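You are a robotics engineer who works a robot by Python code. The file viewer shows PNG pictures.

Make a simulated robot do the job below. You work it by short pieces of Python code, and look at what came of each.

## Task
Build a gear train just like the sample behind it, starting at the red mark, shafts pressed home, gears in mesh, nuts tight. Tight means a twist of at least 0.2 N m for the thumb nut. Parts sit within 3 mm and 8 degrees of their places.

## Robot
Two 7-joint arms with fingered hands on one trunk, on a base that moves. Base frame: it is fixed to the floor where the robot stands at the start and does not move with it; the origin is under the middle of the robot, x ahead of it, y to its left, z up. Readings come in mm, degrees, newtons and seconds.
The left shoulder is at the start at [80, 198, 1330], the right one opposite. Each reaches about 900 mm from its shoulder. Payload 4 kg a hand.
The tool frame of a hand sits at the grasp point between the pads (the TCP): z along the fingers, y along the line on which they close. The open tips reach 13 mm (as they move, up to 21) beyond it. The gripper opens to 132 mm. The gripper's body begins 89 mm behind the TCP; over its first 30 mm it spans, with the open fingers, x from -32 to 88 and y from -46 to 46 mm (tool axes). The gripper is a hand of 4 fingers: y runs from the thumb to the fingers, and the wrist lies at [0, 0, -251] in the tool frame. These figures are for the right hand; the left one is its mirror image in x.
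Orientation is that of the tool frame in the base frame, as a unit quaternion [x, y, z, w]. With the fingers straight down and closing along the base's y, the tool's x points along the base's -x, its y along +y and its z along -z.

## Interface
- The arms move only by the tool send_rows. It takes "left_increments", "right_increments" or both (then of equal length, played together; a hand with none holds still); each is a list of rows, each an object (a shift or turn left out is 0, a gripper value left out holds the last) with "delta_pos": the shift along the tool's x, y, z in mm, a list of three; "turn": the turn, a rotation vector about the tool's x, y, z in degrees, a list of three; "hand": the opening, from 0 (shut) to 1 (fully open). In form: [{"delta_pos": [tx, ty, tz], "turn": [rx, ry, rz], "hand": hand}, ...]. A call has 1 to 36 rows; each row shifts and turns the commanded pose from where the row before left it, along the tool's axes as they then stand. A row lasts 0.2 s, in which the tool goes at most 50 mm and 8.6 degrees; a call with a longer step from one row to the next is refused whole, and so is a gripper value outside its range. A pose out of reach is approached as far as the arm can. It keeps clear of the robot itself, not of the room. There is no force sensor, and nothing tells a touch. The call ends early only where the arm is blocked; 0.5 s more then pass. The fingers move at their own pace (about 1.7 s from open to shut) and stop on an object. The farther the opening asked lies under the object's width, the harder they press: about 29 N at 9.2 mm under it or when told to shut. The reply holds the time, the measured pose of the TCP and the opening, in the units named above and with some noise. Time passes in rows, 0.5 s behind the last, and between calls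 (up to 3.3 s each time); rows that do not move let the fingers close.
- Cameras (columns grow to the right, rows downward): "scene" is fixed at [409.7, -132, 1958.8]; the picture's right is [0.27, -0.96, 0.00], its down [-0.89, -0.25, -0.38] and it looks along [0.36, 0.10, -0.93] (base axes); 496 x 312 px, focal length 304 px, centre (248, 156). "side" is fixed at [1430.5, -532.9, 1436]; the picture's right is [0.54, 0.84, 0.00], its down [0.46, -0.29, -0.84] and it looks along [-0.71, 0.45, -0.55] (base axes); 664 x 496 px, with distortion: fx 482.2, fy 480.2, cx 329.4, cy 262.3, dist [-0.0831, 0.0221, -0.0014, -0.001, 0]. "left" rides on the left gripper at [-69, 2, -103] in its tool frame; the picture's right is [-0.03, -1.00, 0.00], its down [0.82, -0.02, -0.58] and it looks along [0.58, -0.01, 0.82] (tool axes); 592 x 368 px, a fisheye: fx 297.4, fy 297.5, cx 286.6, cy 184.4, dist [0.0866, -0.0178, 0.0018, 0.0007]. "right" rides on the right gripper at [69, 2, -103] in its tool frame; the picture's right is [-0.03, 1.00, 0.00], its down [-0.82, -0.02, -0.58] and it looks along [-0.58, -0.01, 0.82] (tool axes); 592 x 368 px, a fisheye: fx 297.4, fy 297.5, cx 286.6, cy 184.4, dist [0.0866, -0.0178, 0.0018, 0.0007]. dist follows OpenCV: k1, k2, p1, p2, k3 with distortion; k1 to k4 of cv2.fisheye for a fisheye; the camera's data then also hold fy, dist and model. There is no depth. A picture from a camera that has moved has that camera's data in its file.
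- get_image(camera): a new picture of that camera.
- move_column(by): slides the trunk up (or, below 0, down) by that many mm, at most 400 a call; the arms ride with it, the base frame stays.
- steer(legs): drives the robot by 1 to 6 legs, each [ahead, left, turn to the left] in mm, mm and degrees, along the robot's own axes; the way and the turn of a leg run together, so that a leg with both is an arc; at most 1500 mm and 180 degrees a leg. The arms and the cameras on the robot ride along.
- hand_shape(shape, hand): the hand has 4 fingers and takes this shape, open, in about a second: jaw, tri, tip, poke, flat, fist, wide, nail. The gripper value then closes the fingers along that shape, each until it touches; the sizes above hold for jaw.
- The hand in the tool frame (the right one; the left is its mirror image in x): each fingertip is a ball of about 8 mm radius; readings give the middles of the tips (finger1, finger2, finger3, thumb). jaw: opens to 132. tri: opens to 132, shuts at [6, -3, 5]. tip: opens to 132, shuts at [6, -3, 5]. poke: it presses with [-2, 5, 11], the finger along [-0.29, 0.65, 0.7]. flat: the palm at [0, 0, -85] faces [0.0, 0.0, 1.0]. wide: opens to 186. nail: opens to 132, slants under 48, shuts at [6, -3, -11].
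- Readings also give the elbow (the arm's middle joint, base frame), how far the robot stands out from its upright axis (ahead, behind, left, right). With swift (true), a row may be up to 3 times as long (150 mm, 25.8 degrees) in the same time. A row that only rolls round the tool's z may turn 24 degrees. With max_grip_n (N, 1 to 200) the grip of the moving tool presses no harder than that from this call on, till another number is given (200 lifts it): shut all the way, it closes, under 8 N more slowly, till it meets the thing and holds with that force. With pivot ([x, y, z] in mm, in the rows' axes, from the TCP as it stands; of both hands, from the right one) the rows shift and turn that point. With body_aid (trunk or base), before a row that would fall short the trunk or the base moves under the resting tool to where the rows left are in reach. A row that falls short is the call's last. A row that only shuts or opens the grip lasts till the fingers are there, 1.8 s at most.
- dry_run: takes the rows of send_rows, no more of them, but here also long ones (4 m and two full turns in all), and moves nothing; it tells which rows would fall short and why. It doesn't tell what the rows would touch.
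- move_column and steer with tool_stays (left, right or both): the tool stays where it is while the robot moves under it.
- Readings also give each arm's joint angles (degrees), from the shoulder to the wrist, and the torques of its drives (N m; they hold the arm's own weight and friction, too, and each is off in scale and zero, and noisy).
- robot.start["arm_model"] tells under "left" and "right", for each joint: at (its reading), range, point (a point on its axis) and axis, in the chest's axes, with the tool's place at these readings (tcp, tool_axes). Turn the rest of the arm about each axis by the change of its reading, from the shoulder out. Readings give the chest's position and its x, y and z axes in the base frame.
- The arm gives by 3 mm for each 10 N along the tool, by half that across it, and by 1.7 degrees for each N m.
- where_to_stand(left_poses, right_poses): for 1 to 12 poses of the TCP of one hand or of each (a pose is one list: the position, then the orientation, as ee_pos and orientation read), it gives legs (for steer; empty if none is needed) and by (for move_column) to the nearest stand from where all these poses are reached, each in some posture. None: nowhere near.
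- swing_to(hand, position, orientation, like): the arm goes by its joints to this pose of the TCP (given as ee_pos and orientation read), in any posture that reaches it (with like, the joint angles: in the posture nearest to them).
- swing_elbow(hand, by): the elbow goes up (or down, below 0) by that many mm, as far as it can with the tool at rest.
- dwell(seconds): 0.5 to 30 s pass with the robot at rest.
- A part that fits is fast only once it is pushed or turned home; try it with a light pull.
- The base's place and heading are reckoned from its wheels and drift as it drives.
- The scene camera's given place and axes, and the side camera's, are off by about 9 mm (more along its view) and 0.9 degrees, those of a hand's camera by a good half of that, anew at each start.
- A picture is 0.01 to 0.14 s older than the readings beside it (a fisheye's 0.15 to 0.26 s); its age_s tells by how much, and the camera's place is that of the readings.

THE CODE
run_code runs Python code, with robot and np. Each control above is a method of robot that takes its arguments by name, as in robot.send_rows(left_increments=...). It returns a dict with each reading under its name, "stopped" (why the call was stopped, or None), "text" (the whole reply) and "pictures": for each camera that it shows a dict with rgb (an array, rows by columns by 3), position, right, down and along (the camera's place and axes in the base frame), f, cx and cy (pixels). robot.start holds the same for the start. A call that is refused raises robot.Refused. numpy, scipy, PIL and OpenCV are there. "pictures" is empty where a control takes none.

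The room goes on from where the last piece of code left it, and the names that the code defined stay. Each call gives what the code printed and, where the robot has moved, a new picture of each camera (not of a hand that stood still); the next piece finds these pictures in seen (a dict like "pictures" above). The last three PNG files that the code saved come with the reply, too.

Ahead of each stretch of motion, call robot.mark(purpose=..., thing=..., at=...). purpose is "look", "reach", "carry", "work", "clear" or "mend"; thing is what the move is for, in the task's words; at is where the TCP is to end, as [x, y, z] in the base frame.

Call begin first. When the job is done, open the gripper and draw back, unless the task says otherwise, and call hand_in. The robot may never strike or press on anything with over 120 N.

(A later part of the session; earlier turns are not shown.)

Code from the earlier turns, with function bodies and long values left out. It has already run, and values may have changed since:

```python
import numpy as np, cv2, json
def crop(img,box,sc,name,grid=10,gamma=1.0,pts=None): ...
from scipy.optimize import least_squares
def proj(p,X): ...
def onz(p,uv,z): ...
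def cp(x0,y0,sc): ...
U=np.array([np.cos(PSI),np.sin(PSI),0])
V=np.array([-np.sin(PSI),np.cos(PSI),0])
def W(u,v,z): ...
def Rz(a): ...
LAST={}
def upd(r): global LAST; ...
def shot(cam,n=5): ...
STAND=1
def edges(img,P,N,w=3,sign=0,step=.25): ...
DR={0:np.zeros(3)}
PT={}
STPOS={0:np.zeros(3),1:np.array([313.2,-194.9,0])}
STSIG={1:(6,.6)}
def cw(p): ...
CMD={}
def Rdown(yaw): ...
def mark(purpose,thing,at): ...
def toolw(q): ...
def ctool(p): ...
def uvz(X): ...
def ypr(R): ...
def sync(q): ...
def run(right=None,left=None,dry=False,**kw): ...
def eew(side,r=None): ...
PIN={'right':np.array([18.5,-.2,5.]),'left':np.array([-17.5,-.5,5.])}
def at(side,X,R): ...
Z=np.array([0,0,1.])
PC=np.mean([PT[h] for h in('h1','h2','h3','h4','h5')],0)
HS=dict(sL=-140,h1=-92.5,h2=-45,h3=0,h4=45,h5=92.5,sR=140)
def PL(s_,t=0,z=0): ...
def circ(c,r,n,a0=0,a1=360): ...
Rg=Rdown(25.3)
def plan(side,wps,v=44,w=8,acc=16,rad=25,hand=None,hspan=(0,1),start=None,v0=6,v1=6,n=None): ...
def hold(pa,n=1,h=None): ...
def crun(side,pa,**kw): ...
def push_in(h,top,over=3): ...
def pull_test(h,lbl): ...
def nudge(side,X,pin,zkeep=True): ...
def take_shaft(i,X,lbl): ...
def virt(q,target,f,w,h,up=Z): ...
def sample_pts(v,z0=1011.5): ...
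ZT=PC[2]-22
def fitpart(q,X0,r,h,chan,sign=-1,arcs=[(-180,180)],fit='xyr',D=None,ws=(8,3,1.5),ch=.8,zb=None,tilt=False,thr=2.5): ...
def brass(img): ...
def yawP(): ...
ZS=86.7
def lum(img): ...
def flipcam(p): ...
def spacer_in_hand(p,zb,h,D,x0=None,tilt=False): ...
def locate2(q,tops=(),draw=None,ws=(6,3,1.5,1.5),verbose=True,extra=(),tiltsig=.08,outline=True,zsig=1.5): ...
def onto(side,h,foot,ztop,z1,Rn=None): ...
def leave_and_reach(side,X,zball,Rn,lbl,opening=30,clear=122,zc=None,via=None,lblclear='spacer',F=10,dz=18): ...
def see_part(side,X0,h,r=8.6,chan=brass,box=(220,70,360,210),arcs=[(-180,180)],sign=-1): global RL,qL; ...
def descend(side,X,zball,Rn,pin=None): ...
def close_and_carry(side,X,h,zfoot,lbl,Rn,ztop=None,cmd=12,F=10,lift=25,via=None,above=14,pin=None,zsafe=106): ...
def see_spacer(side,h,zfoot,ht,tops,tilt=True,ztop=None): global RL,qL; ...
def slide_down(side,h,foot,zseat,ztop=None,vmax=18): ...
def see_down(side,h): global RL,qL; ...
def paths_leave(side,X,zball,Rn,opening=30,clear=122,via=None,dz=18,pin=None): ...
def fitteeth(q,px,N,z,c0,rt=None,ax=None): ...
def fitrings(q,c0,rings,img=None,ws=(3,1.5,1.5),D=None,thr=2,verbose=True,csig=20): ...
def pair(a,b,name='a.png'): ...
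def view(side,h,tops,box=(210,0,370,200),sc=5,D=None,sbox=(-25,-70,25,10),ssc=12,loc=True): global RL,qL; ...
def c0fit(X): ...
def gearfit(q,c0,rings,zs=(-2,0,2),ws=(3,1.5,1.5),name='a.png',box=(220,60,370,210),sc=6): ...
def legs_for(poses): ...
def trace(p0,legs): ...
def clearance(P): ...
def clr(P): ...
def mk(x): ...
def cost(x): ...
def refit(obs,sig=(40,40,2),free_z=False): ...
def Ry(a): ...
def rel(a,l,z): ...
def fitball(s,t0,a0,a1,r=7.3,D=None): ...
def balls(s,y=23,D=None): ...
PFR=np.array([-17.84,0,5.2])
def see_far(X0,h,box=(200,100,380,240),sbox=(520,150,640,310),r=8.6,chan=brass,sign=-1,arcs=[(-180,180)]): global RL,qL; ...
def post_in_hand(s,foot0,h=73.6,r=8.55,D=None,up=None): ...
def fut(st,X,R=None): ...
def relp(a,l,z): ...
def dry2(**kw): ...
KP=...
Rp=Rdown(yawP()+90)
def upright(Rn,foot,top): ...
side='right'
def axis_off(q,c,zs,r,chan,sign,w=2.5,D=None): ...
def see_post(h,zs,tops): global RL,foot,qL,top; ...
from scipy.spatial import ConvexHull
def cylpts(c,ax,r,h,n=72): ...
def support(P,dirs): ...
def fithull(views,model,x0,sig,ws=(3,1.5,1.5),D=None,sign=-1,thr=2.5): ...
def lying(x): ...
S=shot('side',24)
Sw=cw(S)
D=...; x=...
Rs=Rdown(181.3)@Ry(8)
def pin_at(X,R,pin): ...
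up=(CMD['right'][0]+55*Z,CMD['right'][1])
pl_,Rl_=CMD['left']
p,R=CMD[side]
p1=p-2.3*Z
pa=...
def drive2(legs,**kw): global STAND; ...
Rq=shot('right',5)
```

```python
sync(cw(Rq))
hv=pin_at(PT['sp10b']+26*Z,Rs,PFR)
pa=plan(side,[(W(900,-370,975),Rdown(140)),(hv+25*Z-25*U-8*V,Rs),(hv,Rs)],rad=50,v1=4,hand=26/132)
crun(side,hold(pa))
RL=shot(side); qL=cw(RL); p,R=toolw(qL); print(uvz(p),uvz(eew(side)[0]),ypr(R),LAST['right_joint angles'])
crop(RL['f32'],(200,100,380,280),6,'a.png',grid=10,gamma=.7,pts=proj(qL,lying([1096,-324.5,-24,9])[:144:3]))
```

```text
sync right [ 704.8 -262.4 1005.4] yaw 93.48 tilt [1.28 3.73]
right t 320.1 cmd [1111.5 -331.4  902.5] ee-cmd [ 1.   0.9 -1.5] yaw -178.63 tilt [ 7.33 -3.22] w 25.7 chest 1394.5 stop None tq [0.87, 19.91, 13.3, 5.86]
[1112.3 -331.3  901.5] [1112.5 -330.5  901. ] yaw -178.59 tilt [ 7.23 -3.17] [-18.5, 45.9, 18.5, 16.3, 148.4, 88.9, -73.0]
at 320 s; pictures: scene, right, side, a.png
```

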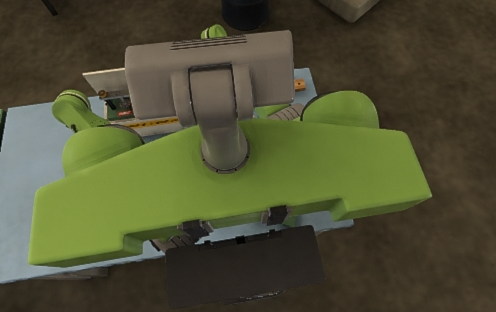

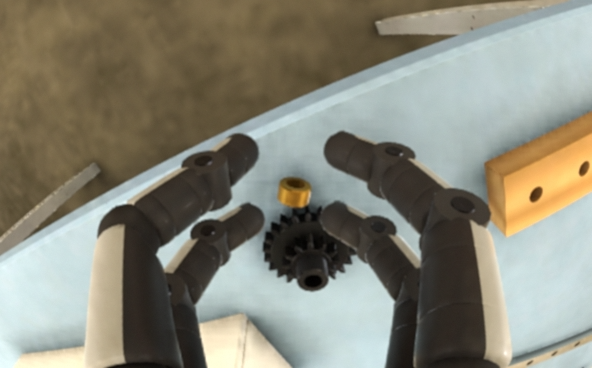

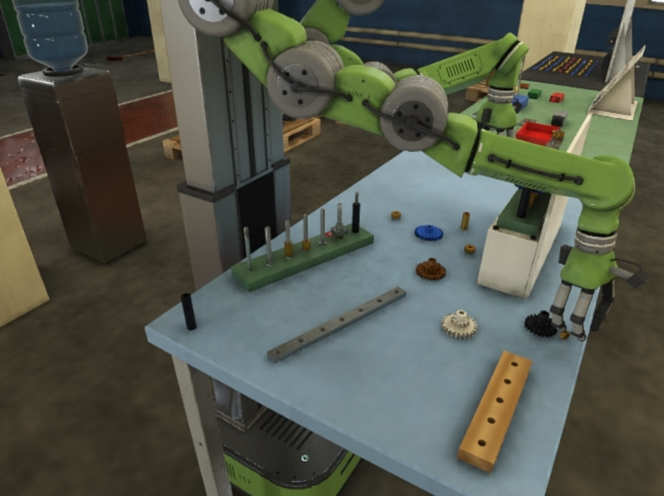

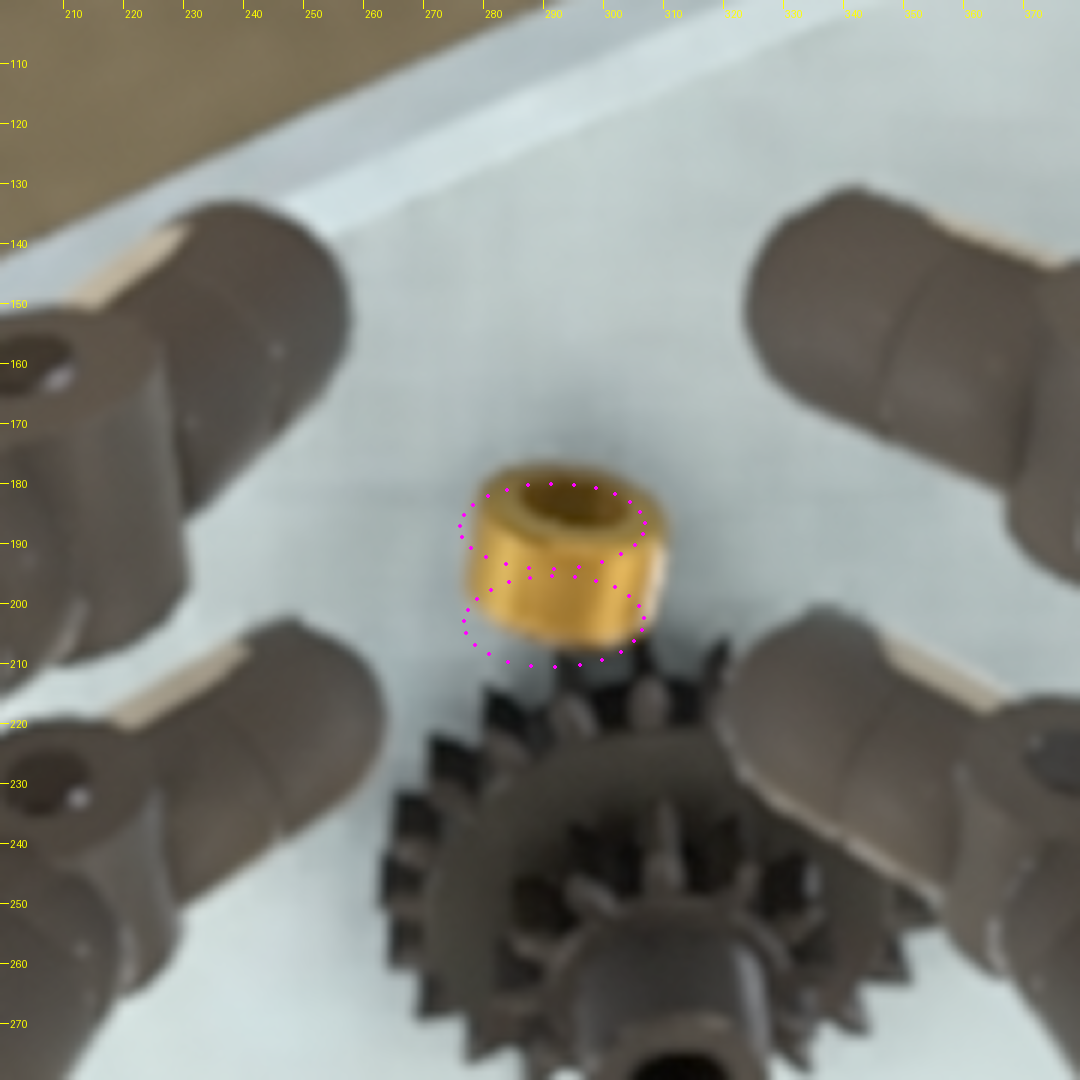

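```python
D=[]; x,n,e=fithull([(qL,brass(RL['f32']),None)],lying,[1097.5,-326.5,-16,8.7],np.array([5,5,30,.3]),D=D); print(x.round(2),n,e); XS=x
f=cp(200,100,6)
print('gear top',uvz(onz(qL,np.array([[313.,280.5]]),ZT+34.5)))
tips=[f(*p_) for p_ in[(487,692),(432,738),(398,795),(382,866),(392,964),(420,1015),(470,1058)]]
print([uvz(onz(qL,t[None],ZT+2))[:2].tolist() for t in tips])
crop(RL['f32'],(250,160,370,300),7,'a.png',grid=10,gamma=.7,pts=np.r_[D[0],proj(qL,circ(onz(qL,np.array([[313.,280.5]]),ZT+34.5)-26*Z,30,48)[0])])
```

```text
[1097.41 -326.09  -34.38    8.08] [60] 0.13
gear top [1054.9 -318.1  894.4]
[[1082.9, -311.3], [1080.3, -303.8], [1075.4, -297.4], [1067.7, -291.5], [1055.0, -286.1], [1046.8, -285.4], [1038.3, -287.5]]
at 320 s; pictures: a.png
```

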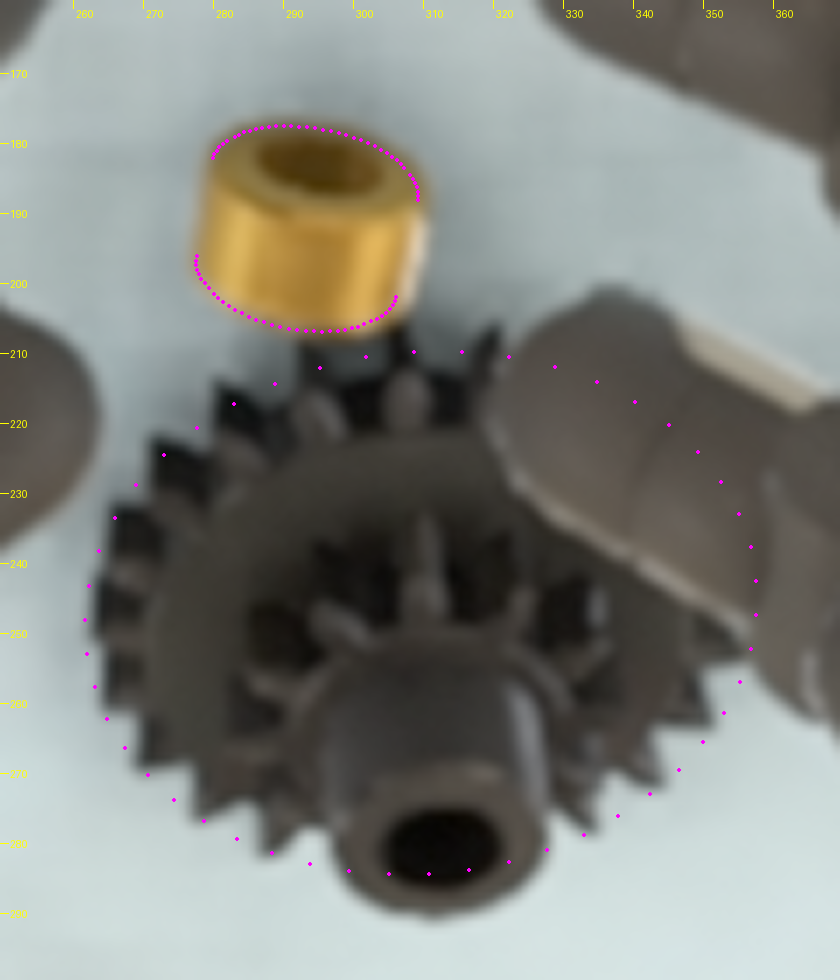

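```python
p,R=toolw(qL); CMD[side]=(p,R)
Rs=Rdown(205.3+XS[2])@Ry(8); Xc=W(XS[0]+.4,XS[1]-.3,ZT+10.2); tg=pin_at(Xc,Rs,PFR)
crun(side,hold(plan(side,[(tg+12*Z,Rs),(tg,Rs)],v=8,w=4,v1=3,rad=4,hand=24/132)))
RL=shot(side); qL=cw(RL); p,R=toolw(qL); print(uvz(p),uvz(eew(side)[0]),ypr(R))
D=[]; x,n,e=fithull([(qL,brass(RL['f32']),None)],lying,np.r_[XS[:3],8.2],np.array([5,5,30,.3]),D=D,ws=(6,2,1.5)); print(x.round(2),n,e,'in tool',(R.T@(W(x[0],x[1],ZT+9)-p)).round(2))
crop(RL['f32'],(230,170,360,290),7,'a.png',grid=10,gamma=.7,pts=D[0])
```

```text
right t 322.2 cmd [1111.8 -336.   877.7] ee-cmd [ 0.7 -0.2 -0.7] yaw 170.81 tilt [ 6.62 -4.72] w 24.5 chest 1394.5 stop None tq [0.45, 19.5, 12.13, 5.89]
[1111.5 -334.9  878.9] [1112.5 -336.1  877. ] yaw 170.84 tilt [ 6.69 -4.61]
[1095.14 -325.02  -35.75    8.79] [60] 0.29 in tool [-20.34   1.11   7.16]
at 322 s; pictures: scene, right, side, a.png
```

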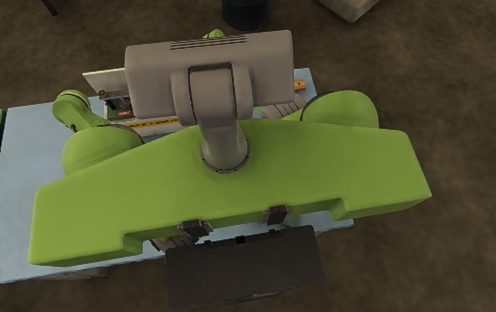

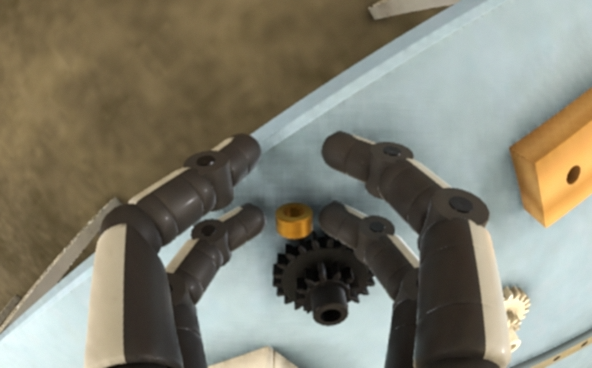

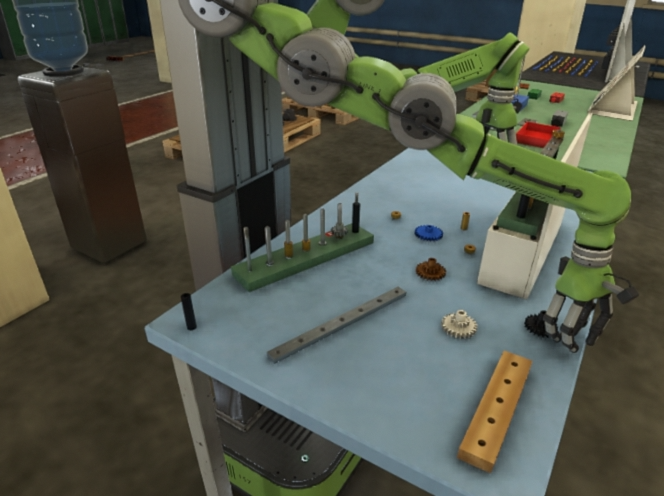

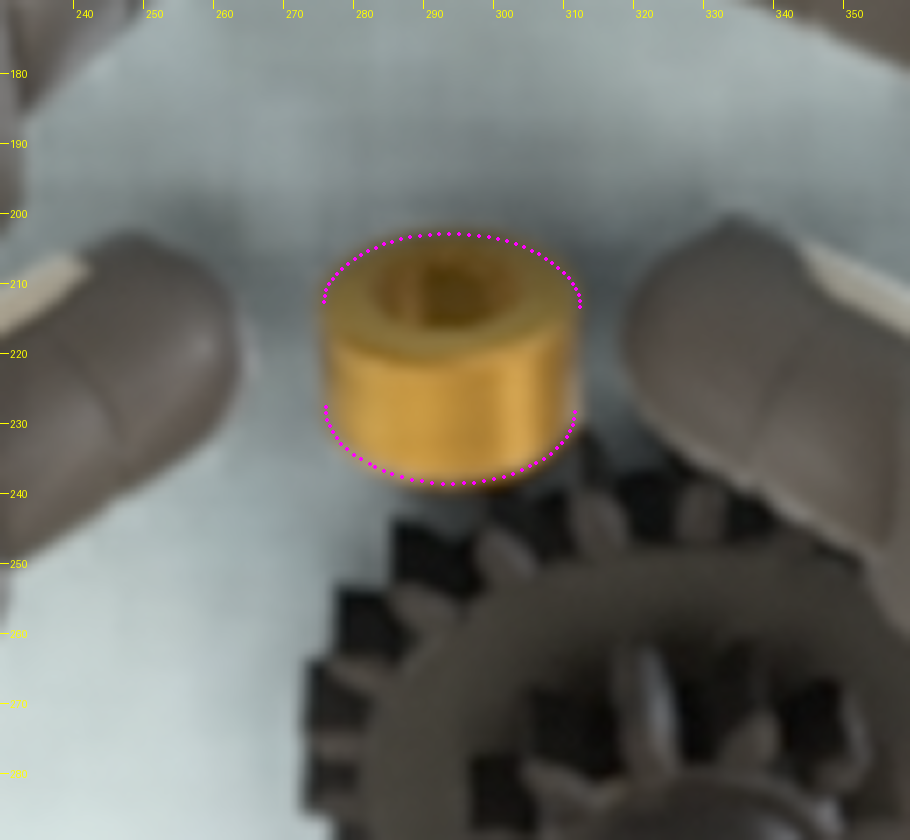

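```python
pc,Rc=CMD[side]; p2=pc+Rc@np.array([0,1.0,0])
run(**{side:[(p2,Rc,None),(p2,Rc,11/132),(p2,Rc,None)]},max_grip_n=10); print(LAST['right_fingertips'])
R1=shot(side,3)
crun(side,plan(side,[(p2+22*Z,Rc)],v=9,v0=2,v1=8,acc=4)); print(LAST['right_fingertips'])
RL=shot(side); qL=cw(RL)
pair(crop(R1['f32'],(240,180,345,260),7,None,grid=10,gamma=.7),crop(RL['f32'],(240,180,345,260),7,None,grid=10,gamma=.7))
```

```text
right t 323.7 cmd [1111.2 -336.8  877.7] ee-cmd [-0.5  0.4  0.2] yaw 170.80 tilt [ 6.78 -4.68] w 11.6 chest 1391.9 stop None tq [0.63, 19.88, 12.04, 5.53]
[[18.7, 13.0, 5.1], [-18.1, 14.5, 4.8], [-17.8, -14.9, 5.0], [18.5, -12.8, 4.4]]
right t 325.0 cmd [1111.2 -336.8  899.7] ee-cmd [ 0.   1.5 -2. ] yaw 170.79 tilt [ 6.84 -4.59] w 10.8 chest 1391.9 stop None tq [0.46, 20.05, 12.9, 5.92]
[[18.7, 13.0, 5.1], [-17.7, 15.7, 5.7], [-18.4, -14.9, 6.0], [18.5, -12.8, 4.4]]
at 325 s; pictures: scene, right, side, a.png
```

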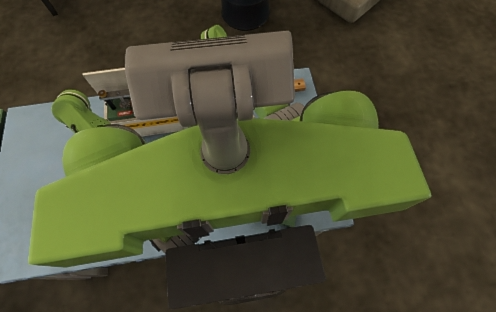

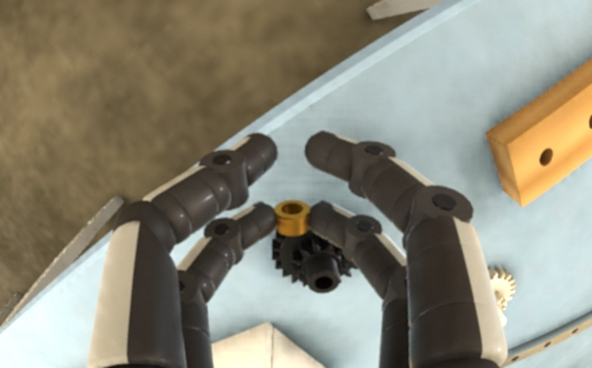

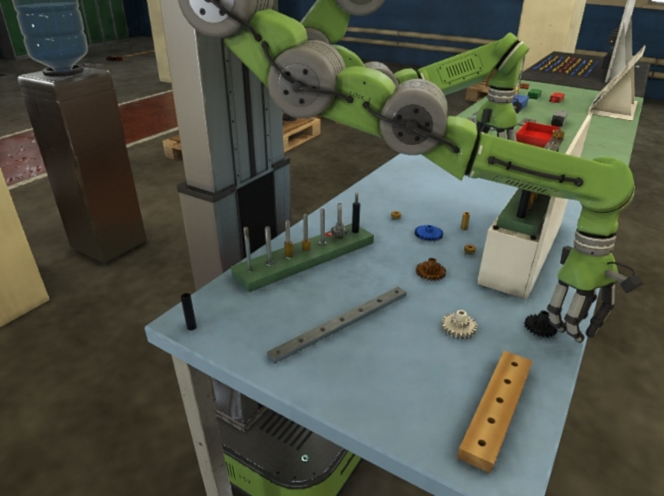

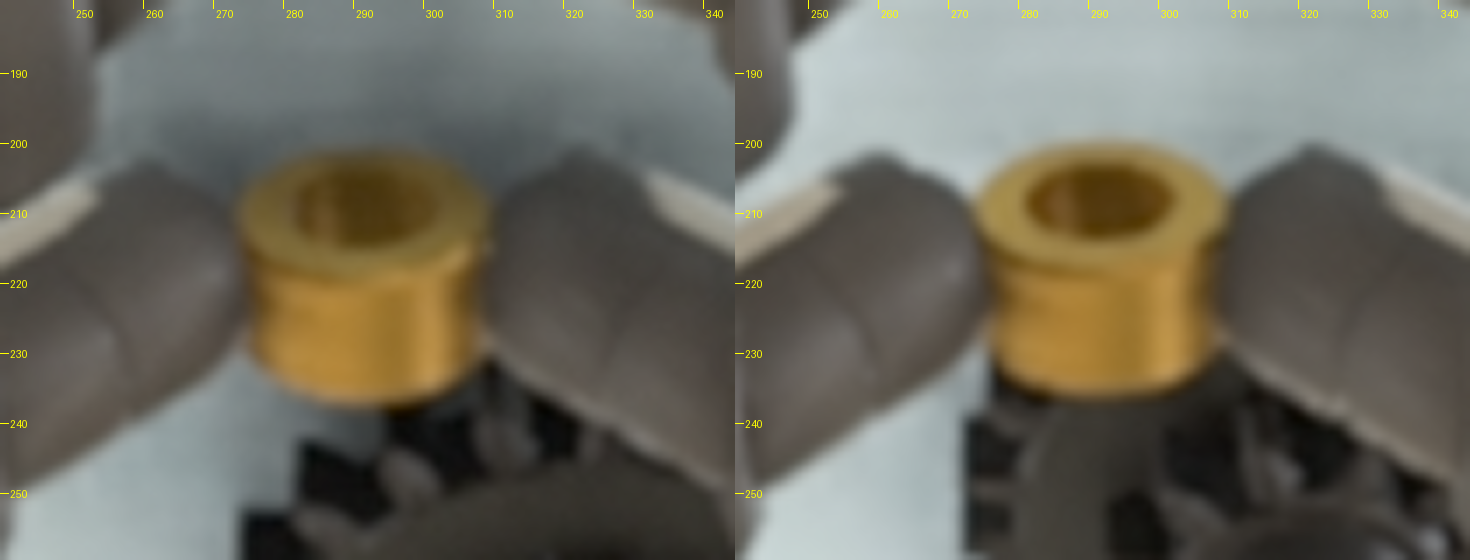

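```python
p,R=toolw(qL); CMD[side]=(.5*(p+eew(side)[0]),R); p,R=CMD[side]
XD=W(940,-520,ZT+10.3+1.2); Rd=Rdown(190)@Ry(62); X0=p+R@PFR
mark('mend','short spacer',pin_at(XD,Rd,PFR))
R1_=Rdown(176)@Ry(16); R2_=Rdown(190)@Ry(56)
wps=[(pin_at(X0+25*Z-10*V,R,PFR),R),(pin_at(W(1040,-410,925),R1_,PFR),R1_),(pin_at(XD+22*Z+3*U,R2_,PFR),R2_),(pin_at(XD+6*Z,Rd,PFR),Rd),(pin_at(XD,Rd,PFR),Rd,3)]
pa=hold(plan(side,wps,v=24,w=6,acc=7,rad=20,v0=8,v1=2)); print(len(pa))
crun(side,pa); print(LAST['right_joint angles'],LAST['right_fingertips'])
RL=shot(side); qL=cw(RL); p,R=toolw(qL); print(uvz(p+R@PFR),uvz(eew(side)[0]+R@PFR))
S=shot('side',8); c_=proj(cw(S),XD)[0]
pair(crop(RL['f32'],(230,160,360,270),6,None,grid=10,gamma=.7),crop(S['f32'],(c_[0]-90,c_[1]-70,c_[0]+40,c_[1]+25),7,None,grid=10,gamma=.8,pts=proj(cw(S),np.array([np.r_[XD[:2],ZT]]))))
```

```text
19
right t 329.6 cmd [ 943.6 -521.   889.6] ee-cmd [ 0.6 -0.9  0.8] yaw -170.55 tilt [ 48.63 -13.11] w 10.9 chest 1391.2 stop None tq [0.5, 2.53, 8.44, 6.68]
[-10.0, -40.6, 35.5, 86.2, 124.2, 35.1, -43.7] [[18.7, 13.0, 5.1], [-18.6, 14.0, 5.3], [-17.9, -13.9, 4.7], [18.5, -12.8, 4.4]]
[ 938.9 -521.   874.5] [ 940.5 -520.7  872.2]
at 330 s; pictures: scene, right, side, a.png
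```

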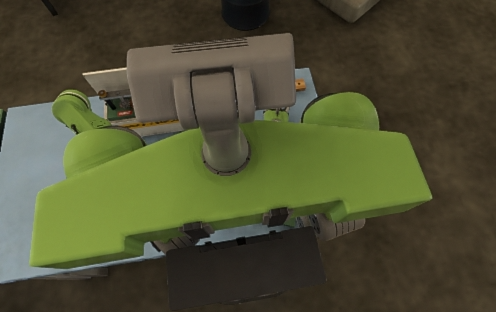

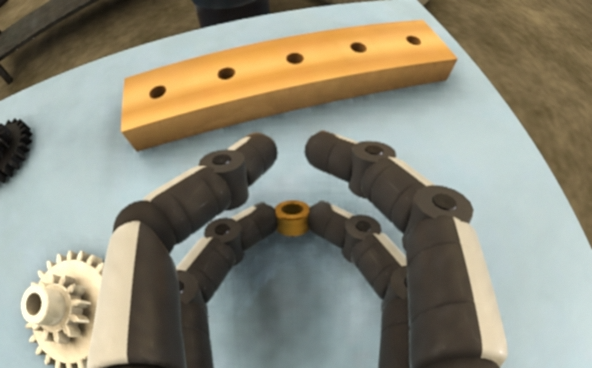

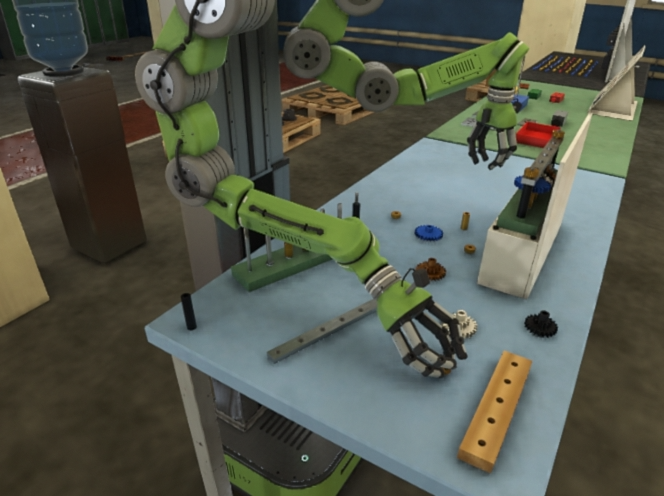

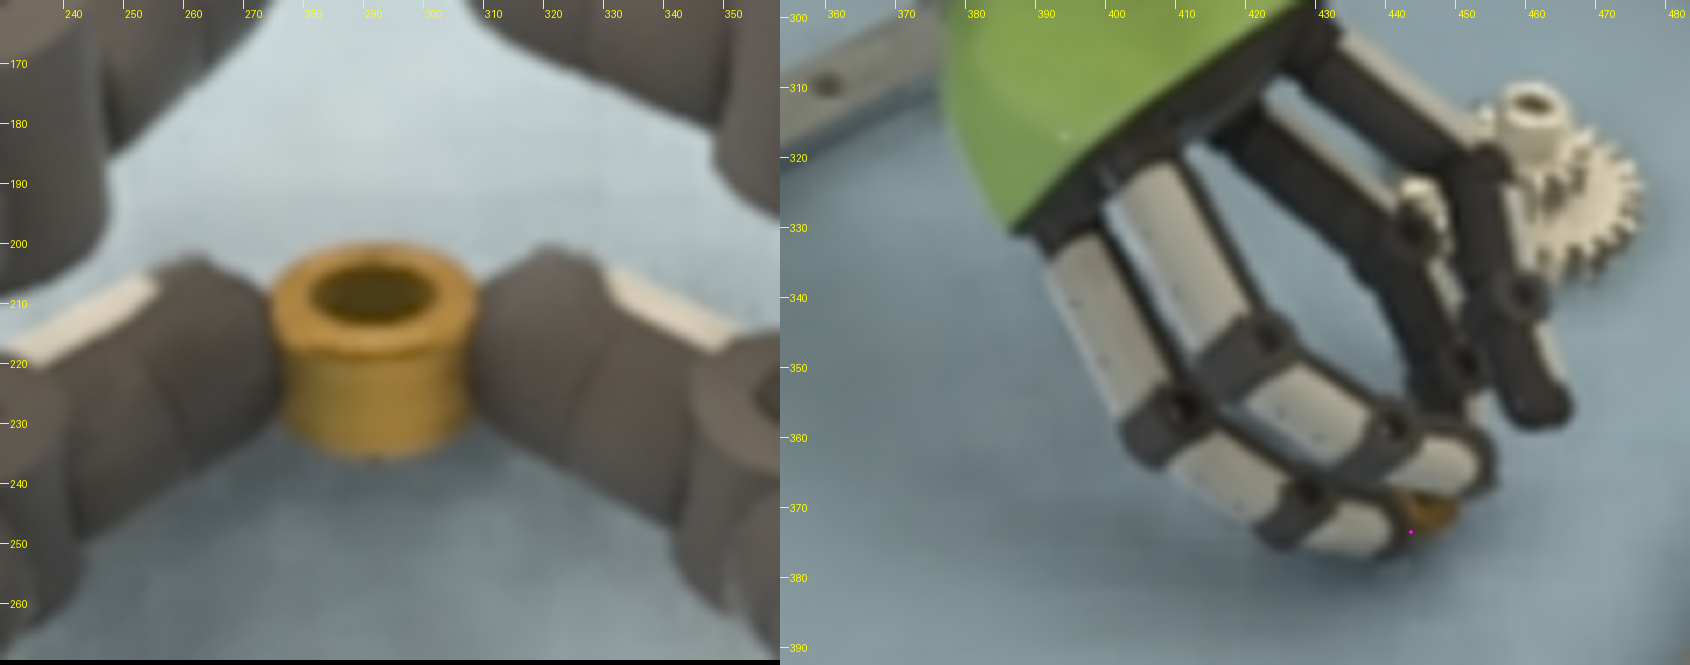

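```python
pc,Rc=CMD[side]; p1=pc-2.6*Z
Xe=np.r_[(p+R@PFR)[:2],ZT]-5*(np.cos(np.radians(-15))*U+np.sin(np.radians(-15))*V)
Rn=Rdown(165)@Ry(-2); hv=at(side,Xe+26*Z,Rn); Rm=Rdown(185)@Ry(50)
pa=[(pc-1.5*Z,Rc,None),(p1,Rc,None),(p1,Rc,None),(p1,Rc,30/132),(p1,Rc,None)]+plan(side,[(pin_at(p1+Rc@PFR+22*Z,Rm,PFR),Rm),(hv+8*Z,Rn),(hv,Rn)],start=(p1,Rc),rad=8,v1=4)
crun(side,hold(pa))
X=see_part(side,Xe,10)
```

```text
right t 333.7 cmd [ 919.7 -507.5  891.5] ee-cmd [-0.2  1.4  1. ] yaw 164.95 tilt [-1.76  1.48] w 29.4 chest 1392.1 stop None tq [0.47, 8.96, 12.48, 6.76]
part [ 933.3 -518.8  859.9] was [ 934.1 -519.7] r 8.43 (72, 0.11) tool [ 918.5 -507.8  893.9] ee [ 919.6 -506.1  892.5] yaw 164.88 tilt [-1.72  1.46] in tool [19.74 -1.16 33.26]
at 334 s; pictures: scene, right, side, a.png
```

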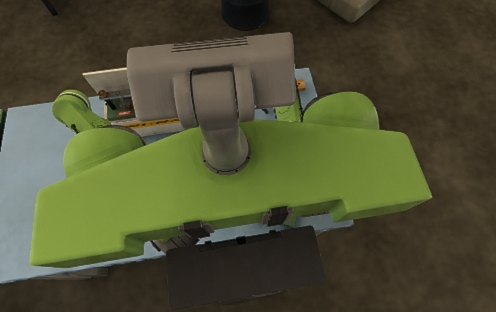

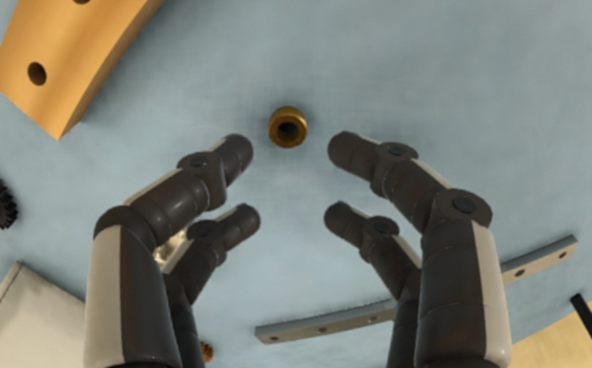

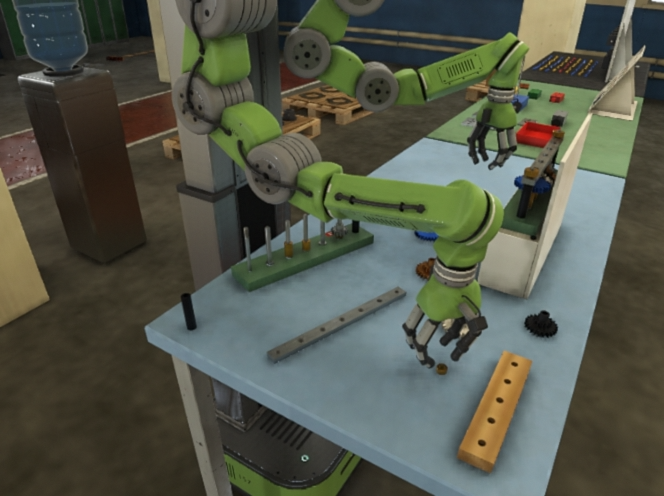

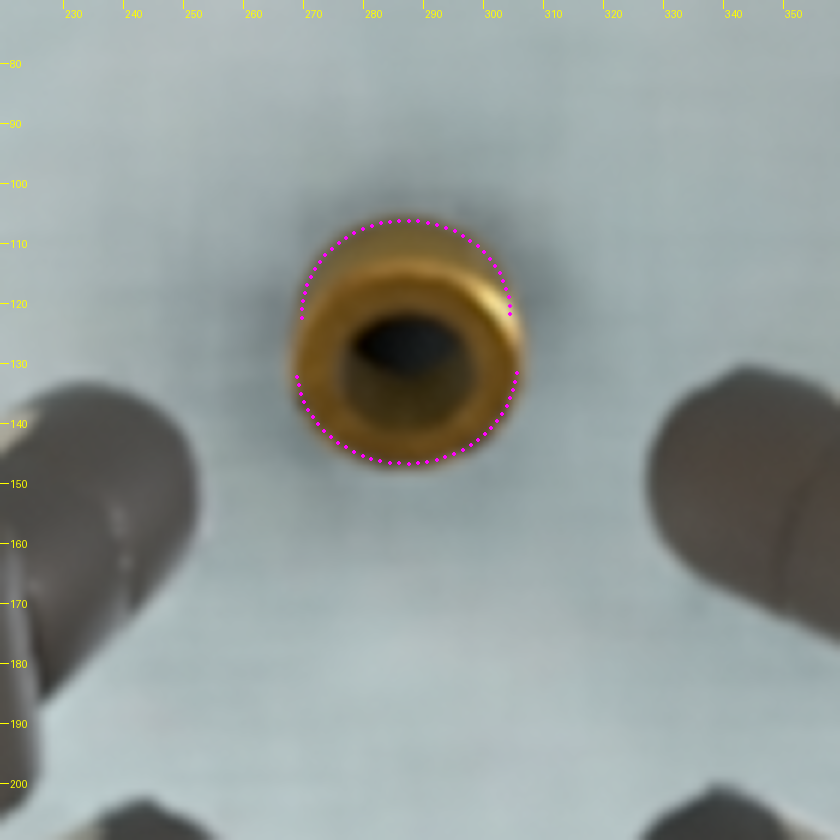

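```python
descend(side,X,ZT+8.3,Rn)
X=see_part(side,X,10)
```

```text
right t 334.5 cmd [ 918.9 -506.7  873.8] ee-cmd [1.9 0.8 2.3] yaw 164.94 tilt [-1.64  1.26] w 30.0 chest 1392.2 stop None tq [-0.14, 8.24, 10.68, 5.67]
part [ 934.5 -519.8  859.9] was [ 933.3 -518.8] r 8.47 (72, 0.19) tool [ 920.1 -507.3  876.1] ee [ 920.8 -505.9  876.1] yaw 164.95 tilt [-1.61  1.36] in tool [19.64  0.2  15.52]
at 335 s; pictures: scene, right, side, a.png
```

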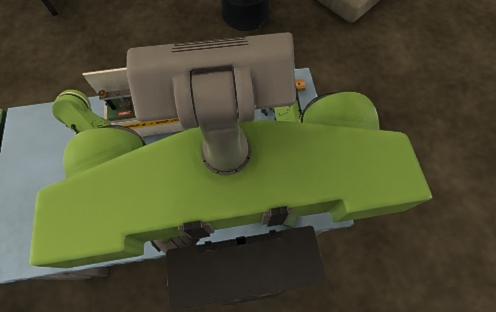

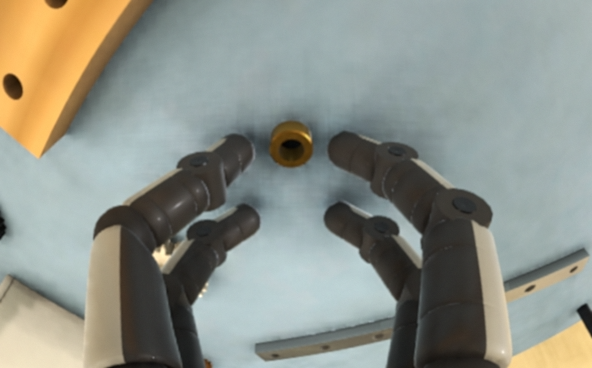

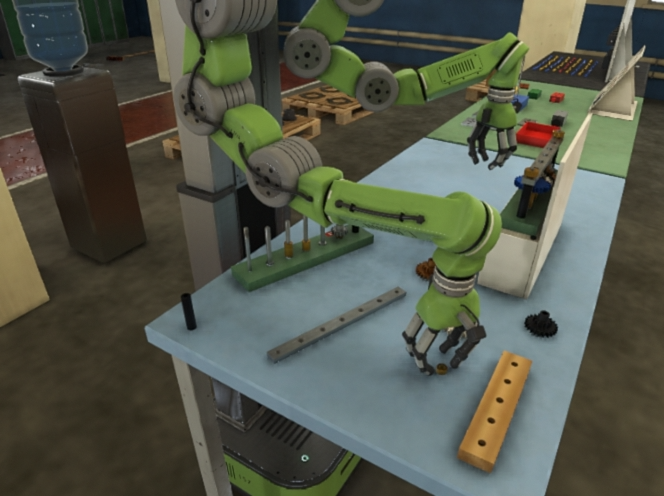

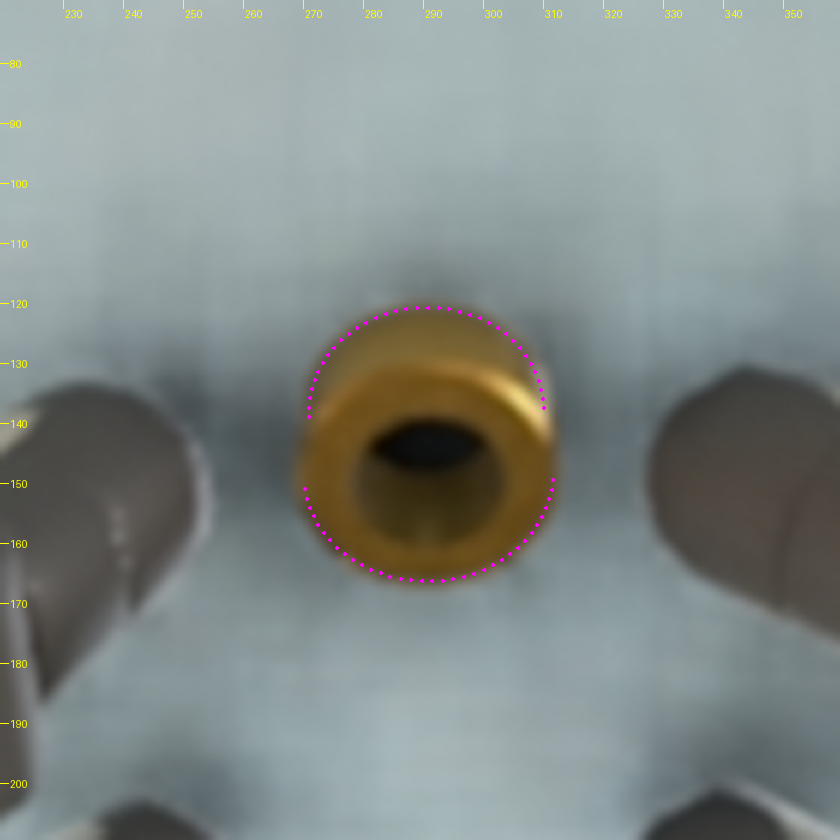

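```python
S=shot('side',24); Sw=cw(S); p,R=toolw(qL); print(LAST['right_fingertips'])
D=[]; xs,qu=fitpart(Sw,X,8.5,10,brass(S['f32']),fit='xy',D=D,ws=(3,1.5,1.5)); print('spacer by side',uvz(xs[:3]),qu,'by hand',uvz(X))
dS=xs[:3]-X
def sphere_pts(q,c,r,n=24):
    d=c-q['position']; d/=np.linalg.norm(d); e1=np.cross(d,Z); e1/=np.linalg.norm(e1); e2=np.cross(d,e1); a=np.linspace(0,2*np.pi,n,endpoint=False); return proj(q,c+r*(np.outer(np.cos(a),e1)+np.outer(np.sin(a),e2)))
Pp=[sphere_pts(Sw,p+dS+R@np.array([x_,y_,5.2]),7.4) for x_ in(19,-17.8) for y_ in(-22.8,22.8)]
c_=proj(Sw,X)[0]; crop(S['f32'],(c_[0]-35,c_[1]-30,c_[0]+30,c_[1]+15),22,'a.png',grid=5,gamma=.8,pts=np.r_[np.concatenate(Pp),D])
```

```text
[[17.7, 23.2, 5.4], [-17.7, 23.4, 5.4], [-18.0, -23.4, 5.1], [17.4, -22.9, 4.6]]
spacer by side [ 933.1 -516.1  859.9] (72, 0.51) by hand [ 934.5 -519.8  859.9]
at 335 s; pictures: a.png
```

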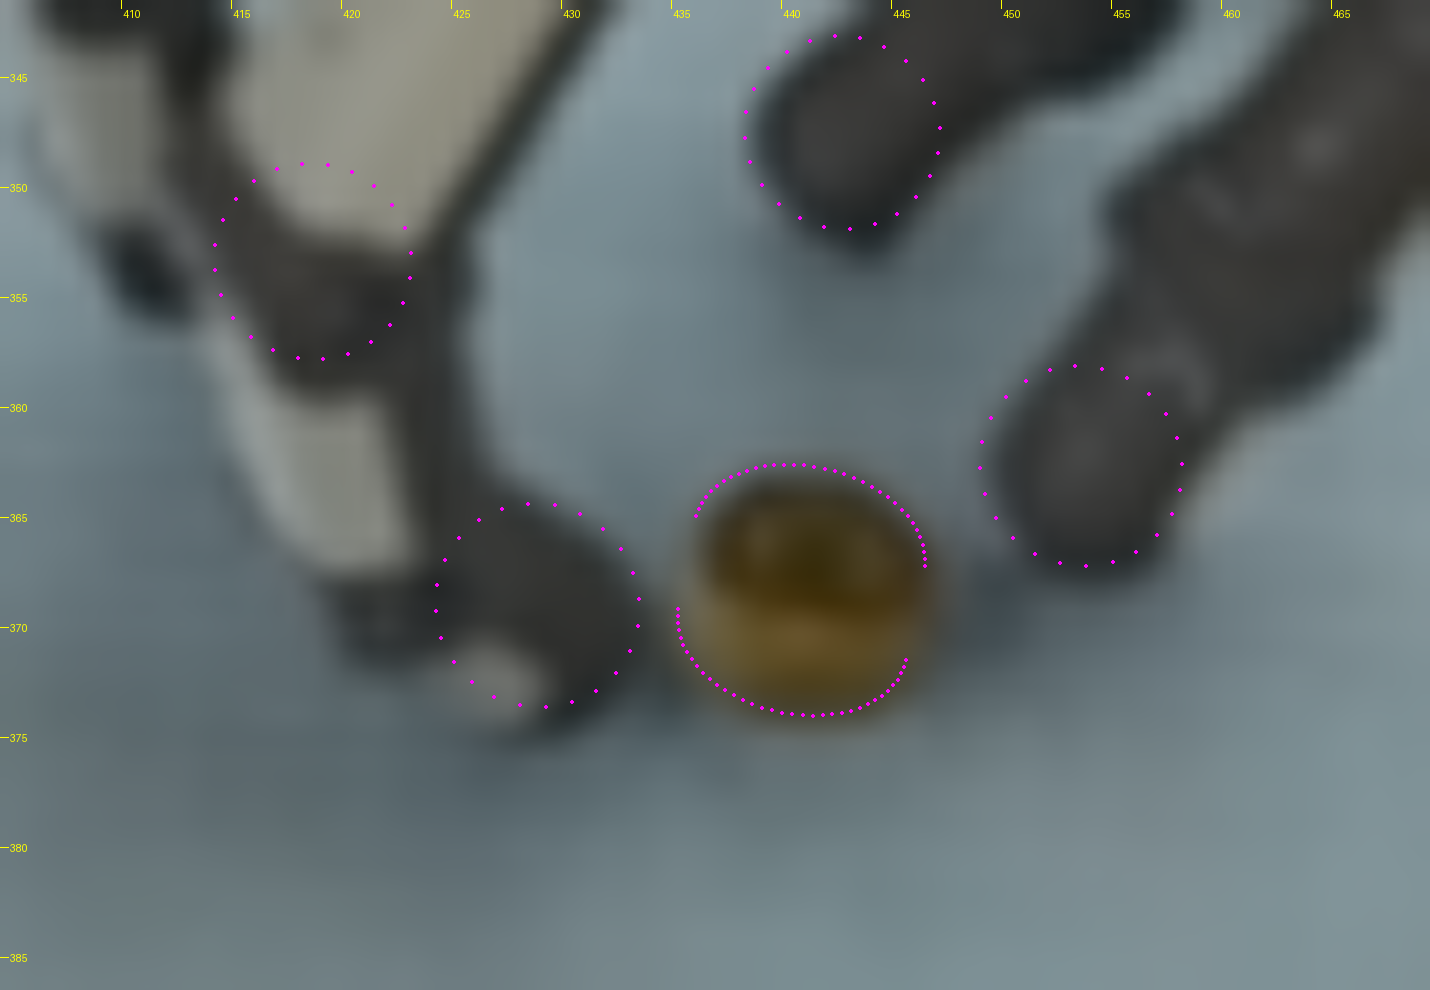

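```python
pc,Rc=CMD[side]; mark('carry','short spacer',PL(HS['h2'],0,45))
run(**{side:[(pc,Rc,11/132),(pc,Rc,None)]},max_grip_n=10); print(LAST['right_fingertips'])
R1=shot(side,3)
crun(side,plan(side,[(pc+20*Z,Rc)],v=9,v0=2,v1=8,acc=4)); print(LAST['right_fingertips'])
RL=shot(side); qL=cw(RL)
pair(crop(R1['f32'],(240,105,345,185),7,None,grid=10,gamma=.7),crop(RL['f32'],(240,105,345,185),7,None,grid=10,gamma=.7))
```

```text
right t 335.4 cmd [ 918.9 -506.7  873.8] ee-cmd [2.3 1.1 2.5] yaw 164.83 tilt [-1.54  1.2 ] w 13.2 chest 1392.1 stop None tq [0.79, 8.18, 10.47, 5.39]
[[18.2, 15.6, 4.6], [-18.1, 14.1, 4.7], [-18.1, -14.5, 5.1], [17.8, -14.2, 4.7]]
right t 336.5 cmd [ 918.9 -506.7  893.8] ee-cmd [2.1 0.3 0.2] yaw 164.94 tilt [-1.83  1.39] w 12.5 chest 1392.1 stop None tq [0.28, 9.95, 12.2, 6.24]
[[17.5, 15.4, 4.7], [-17.9, 8.7, 3.1], [-18.2, -9.3, 4.3], [17.8, -14.2, 4.7]]
at 337 s; pictures: scene, right, side, a.png
```

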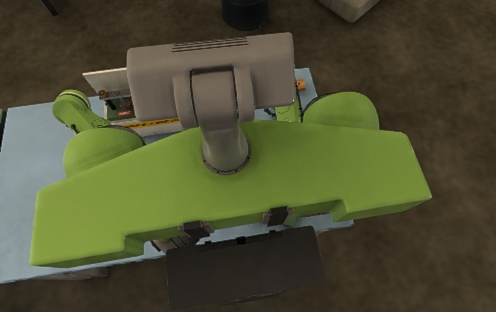

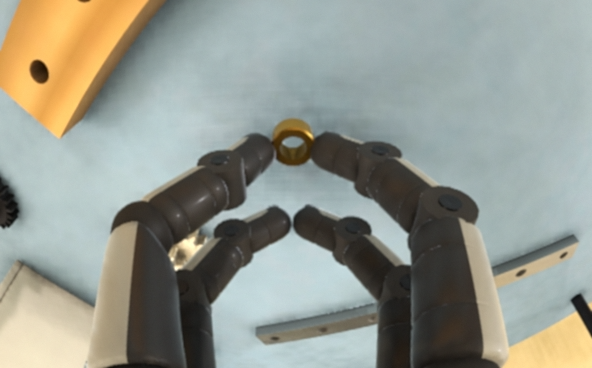

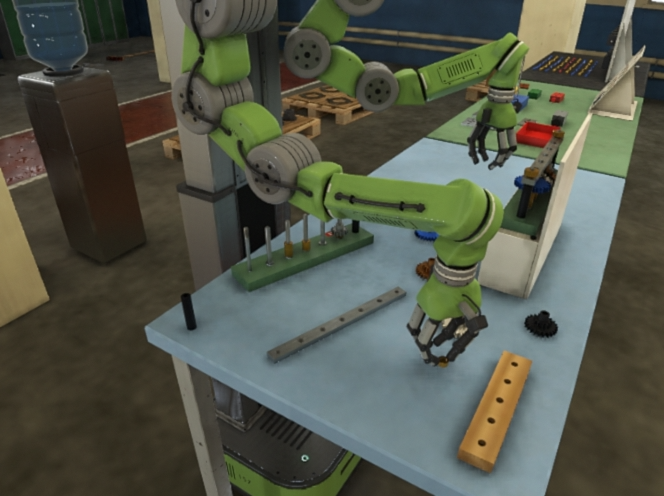

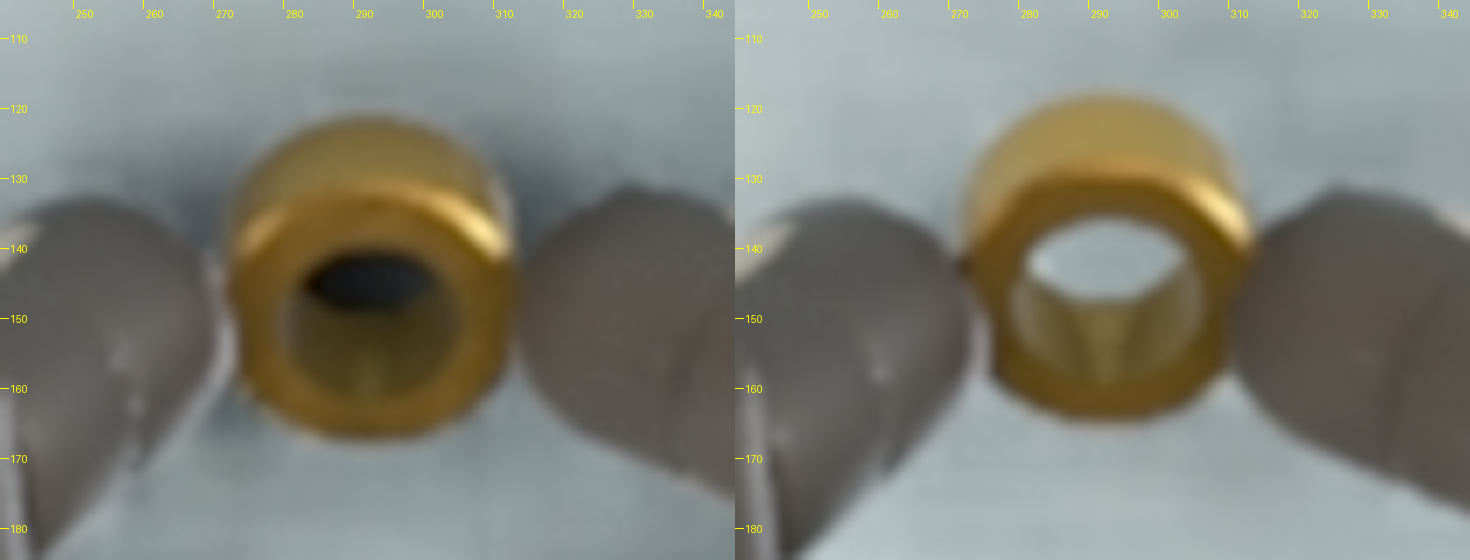

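```python
RL=shot(side,16)
for s in(R1,RL):
    q=ctool(s); q=flipcam(q) if False else q
    qq=cw(s); p,R=toolw(qq)
    for zf in(15.,17.5):
        X0=p+R@np.array([19.5,.8,zf]); D=[]
        x,qu=fitpart(qq,X0,8.5,10,brass(s['f32']),fit='xyr',D=D,ws=(4,1.5,1.5),arcs=[(-85,85),(140,220)])
        cc,rr,zz=fitrings(qq,x[:3],[(5.3,1,x[2]+10,.05,[(-60,60)],0)],ws=(2,1.5),verbose=False,csig=.01)
        print(zf,(R.T@(x[:3]+10*Z-p)).round(2),x[3].round(2),qu,rr)
crop(RL['f32'],(250,105,335,185),11,'a.png',grid=10,gamma=.7,pts=D)
```

```text
15.0 [19.13  0.86  5.01] 8.42 (50, 0.15) [4.93812277]
17.5 [17.81  0.9   7.55] 8.66 (50, 0.13) [5.01157743]
15.0 [20.6   0.94  4.95] 8.41 (50, 0.08) [5.21412182]
17.5 [19.31  0.99  7.5 ] 8.65 (50, 0.07) [5.29584661]
at 337 s; pictures: a.png
```

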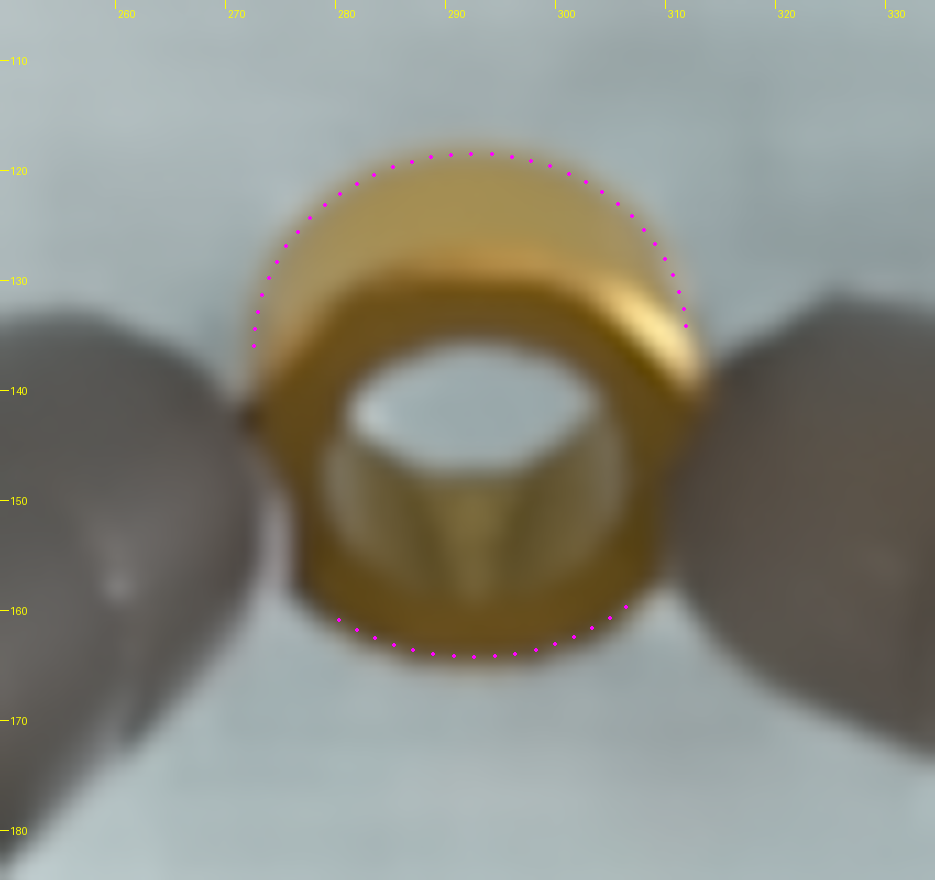

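```python
pc,Rc=CMD[side]; Rn=Rp@Ry(-2); PS=np.array([20.3,.9,5.]); foot=np.array([20.6,.9,15.])
hv=PL(HS['h2'],0,ZS+16)-Rn@foot; mid=PL(HS['h2']+10,100,0)-Rn@foot; mid[2]=935
crun(side,plan(side,[(np.r_[(pc*.6+mid*.4)[:2],912],Rdown(140)@Ry(-2)),(mid,Rn)],v=32,v0=8,v1=14,acc=7,rad=40))
RL=shot(side,8); qq=cw(RL); p,R=toolw(qq); D=[]
x,qu=fitpart(qq,p+R@foot,8.5,10,brass(RL['f32']),fit='xyr',D=D,ws=(4,1.5,1.5),arcs=[(-85,85),(140,220)]); print((R.T@(x[:3]+10*Z-p)).round(2),x[3].round(2),qu,LAST['right_fingertips'])
crop(RL['f32'],(250,105,335,185),9,'a.png',grid=10,gamma=.7,pts=D)
```

```text
right t 339.4 cmd [ 667.4 -331.4  935. ] ee-cmd [ 0.7 -0.3 -1.2] yaw 93.79 tilt [0.93 1.8 ] w 11.8 chest 1393.5 stop None tq [0.51, 1.38, 8.06, 6.14]
[20.79  0.94  4.99] 8.28 (50, 0.07) [[17.5, 15.4, 4.7], [-18.0, 7.7, 2.7], [-17.6, -8.0, 3.6], [18.4, -14.5, 5.0]]
at 339 s; pictures: scene, right, side, a.png
```

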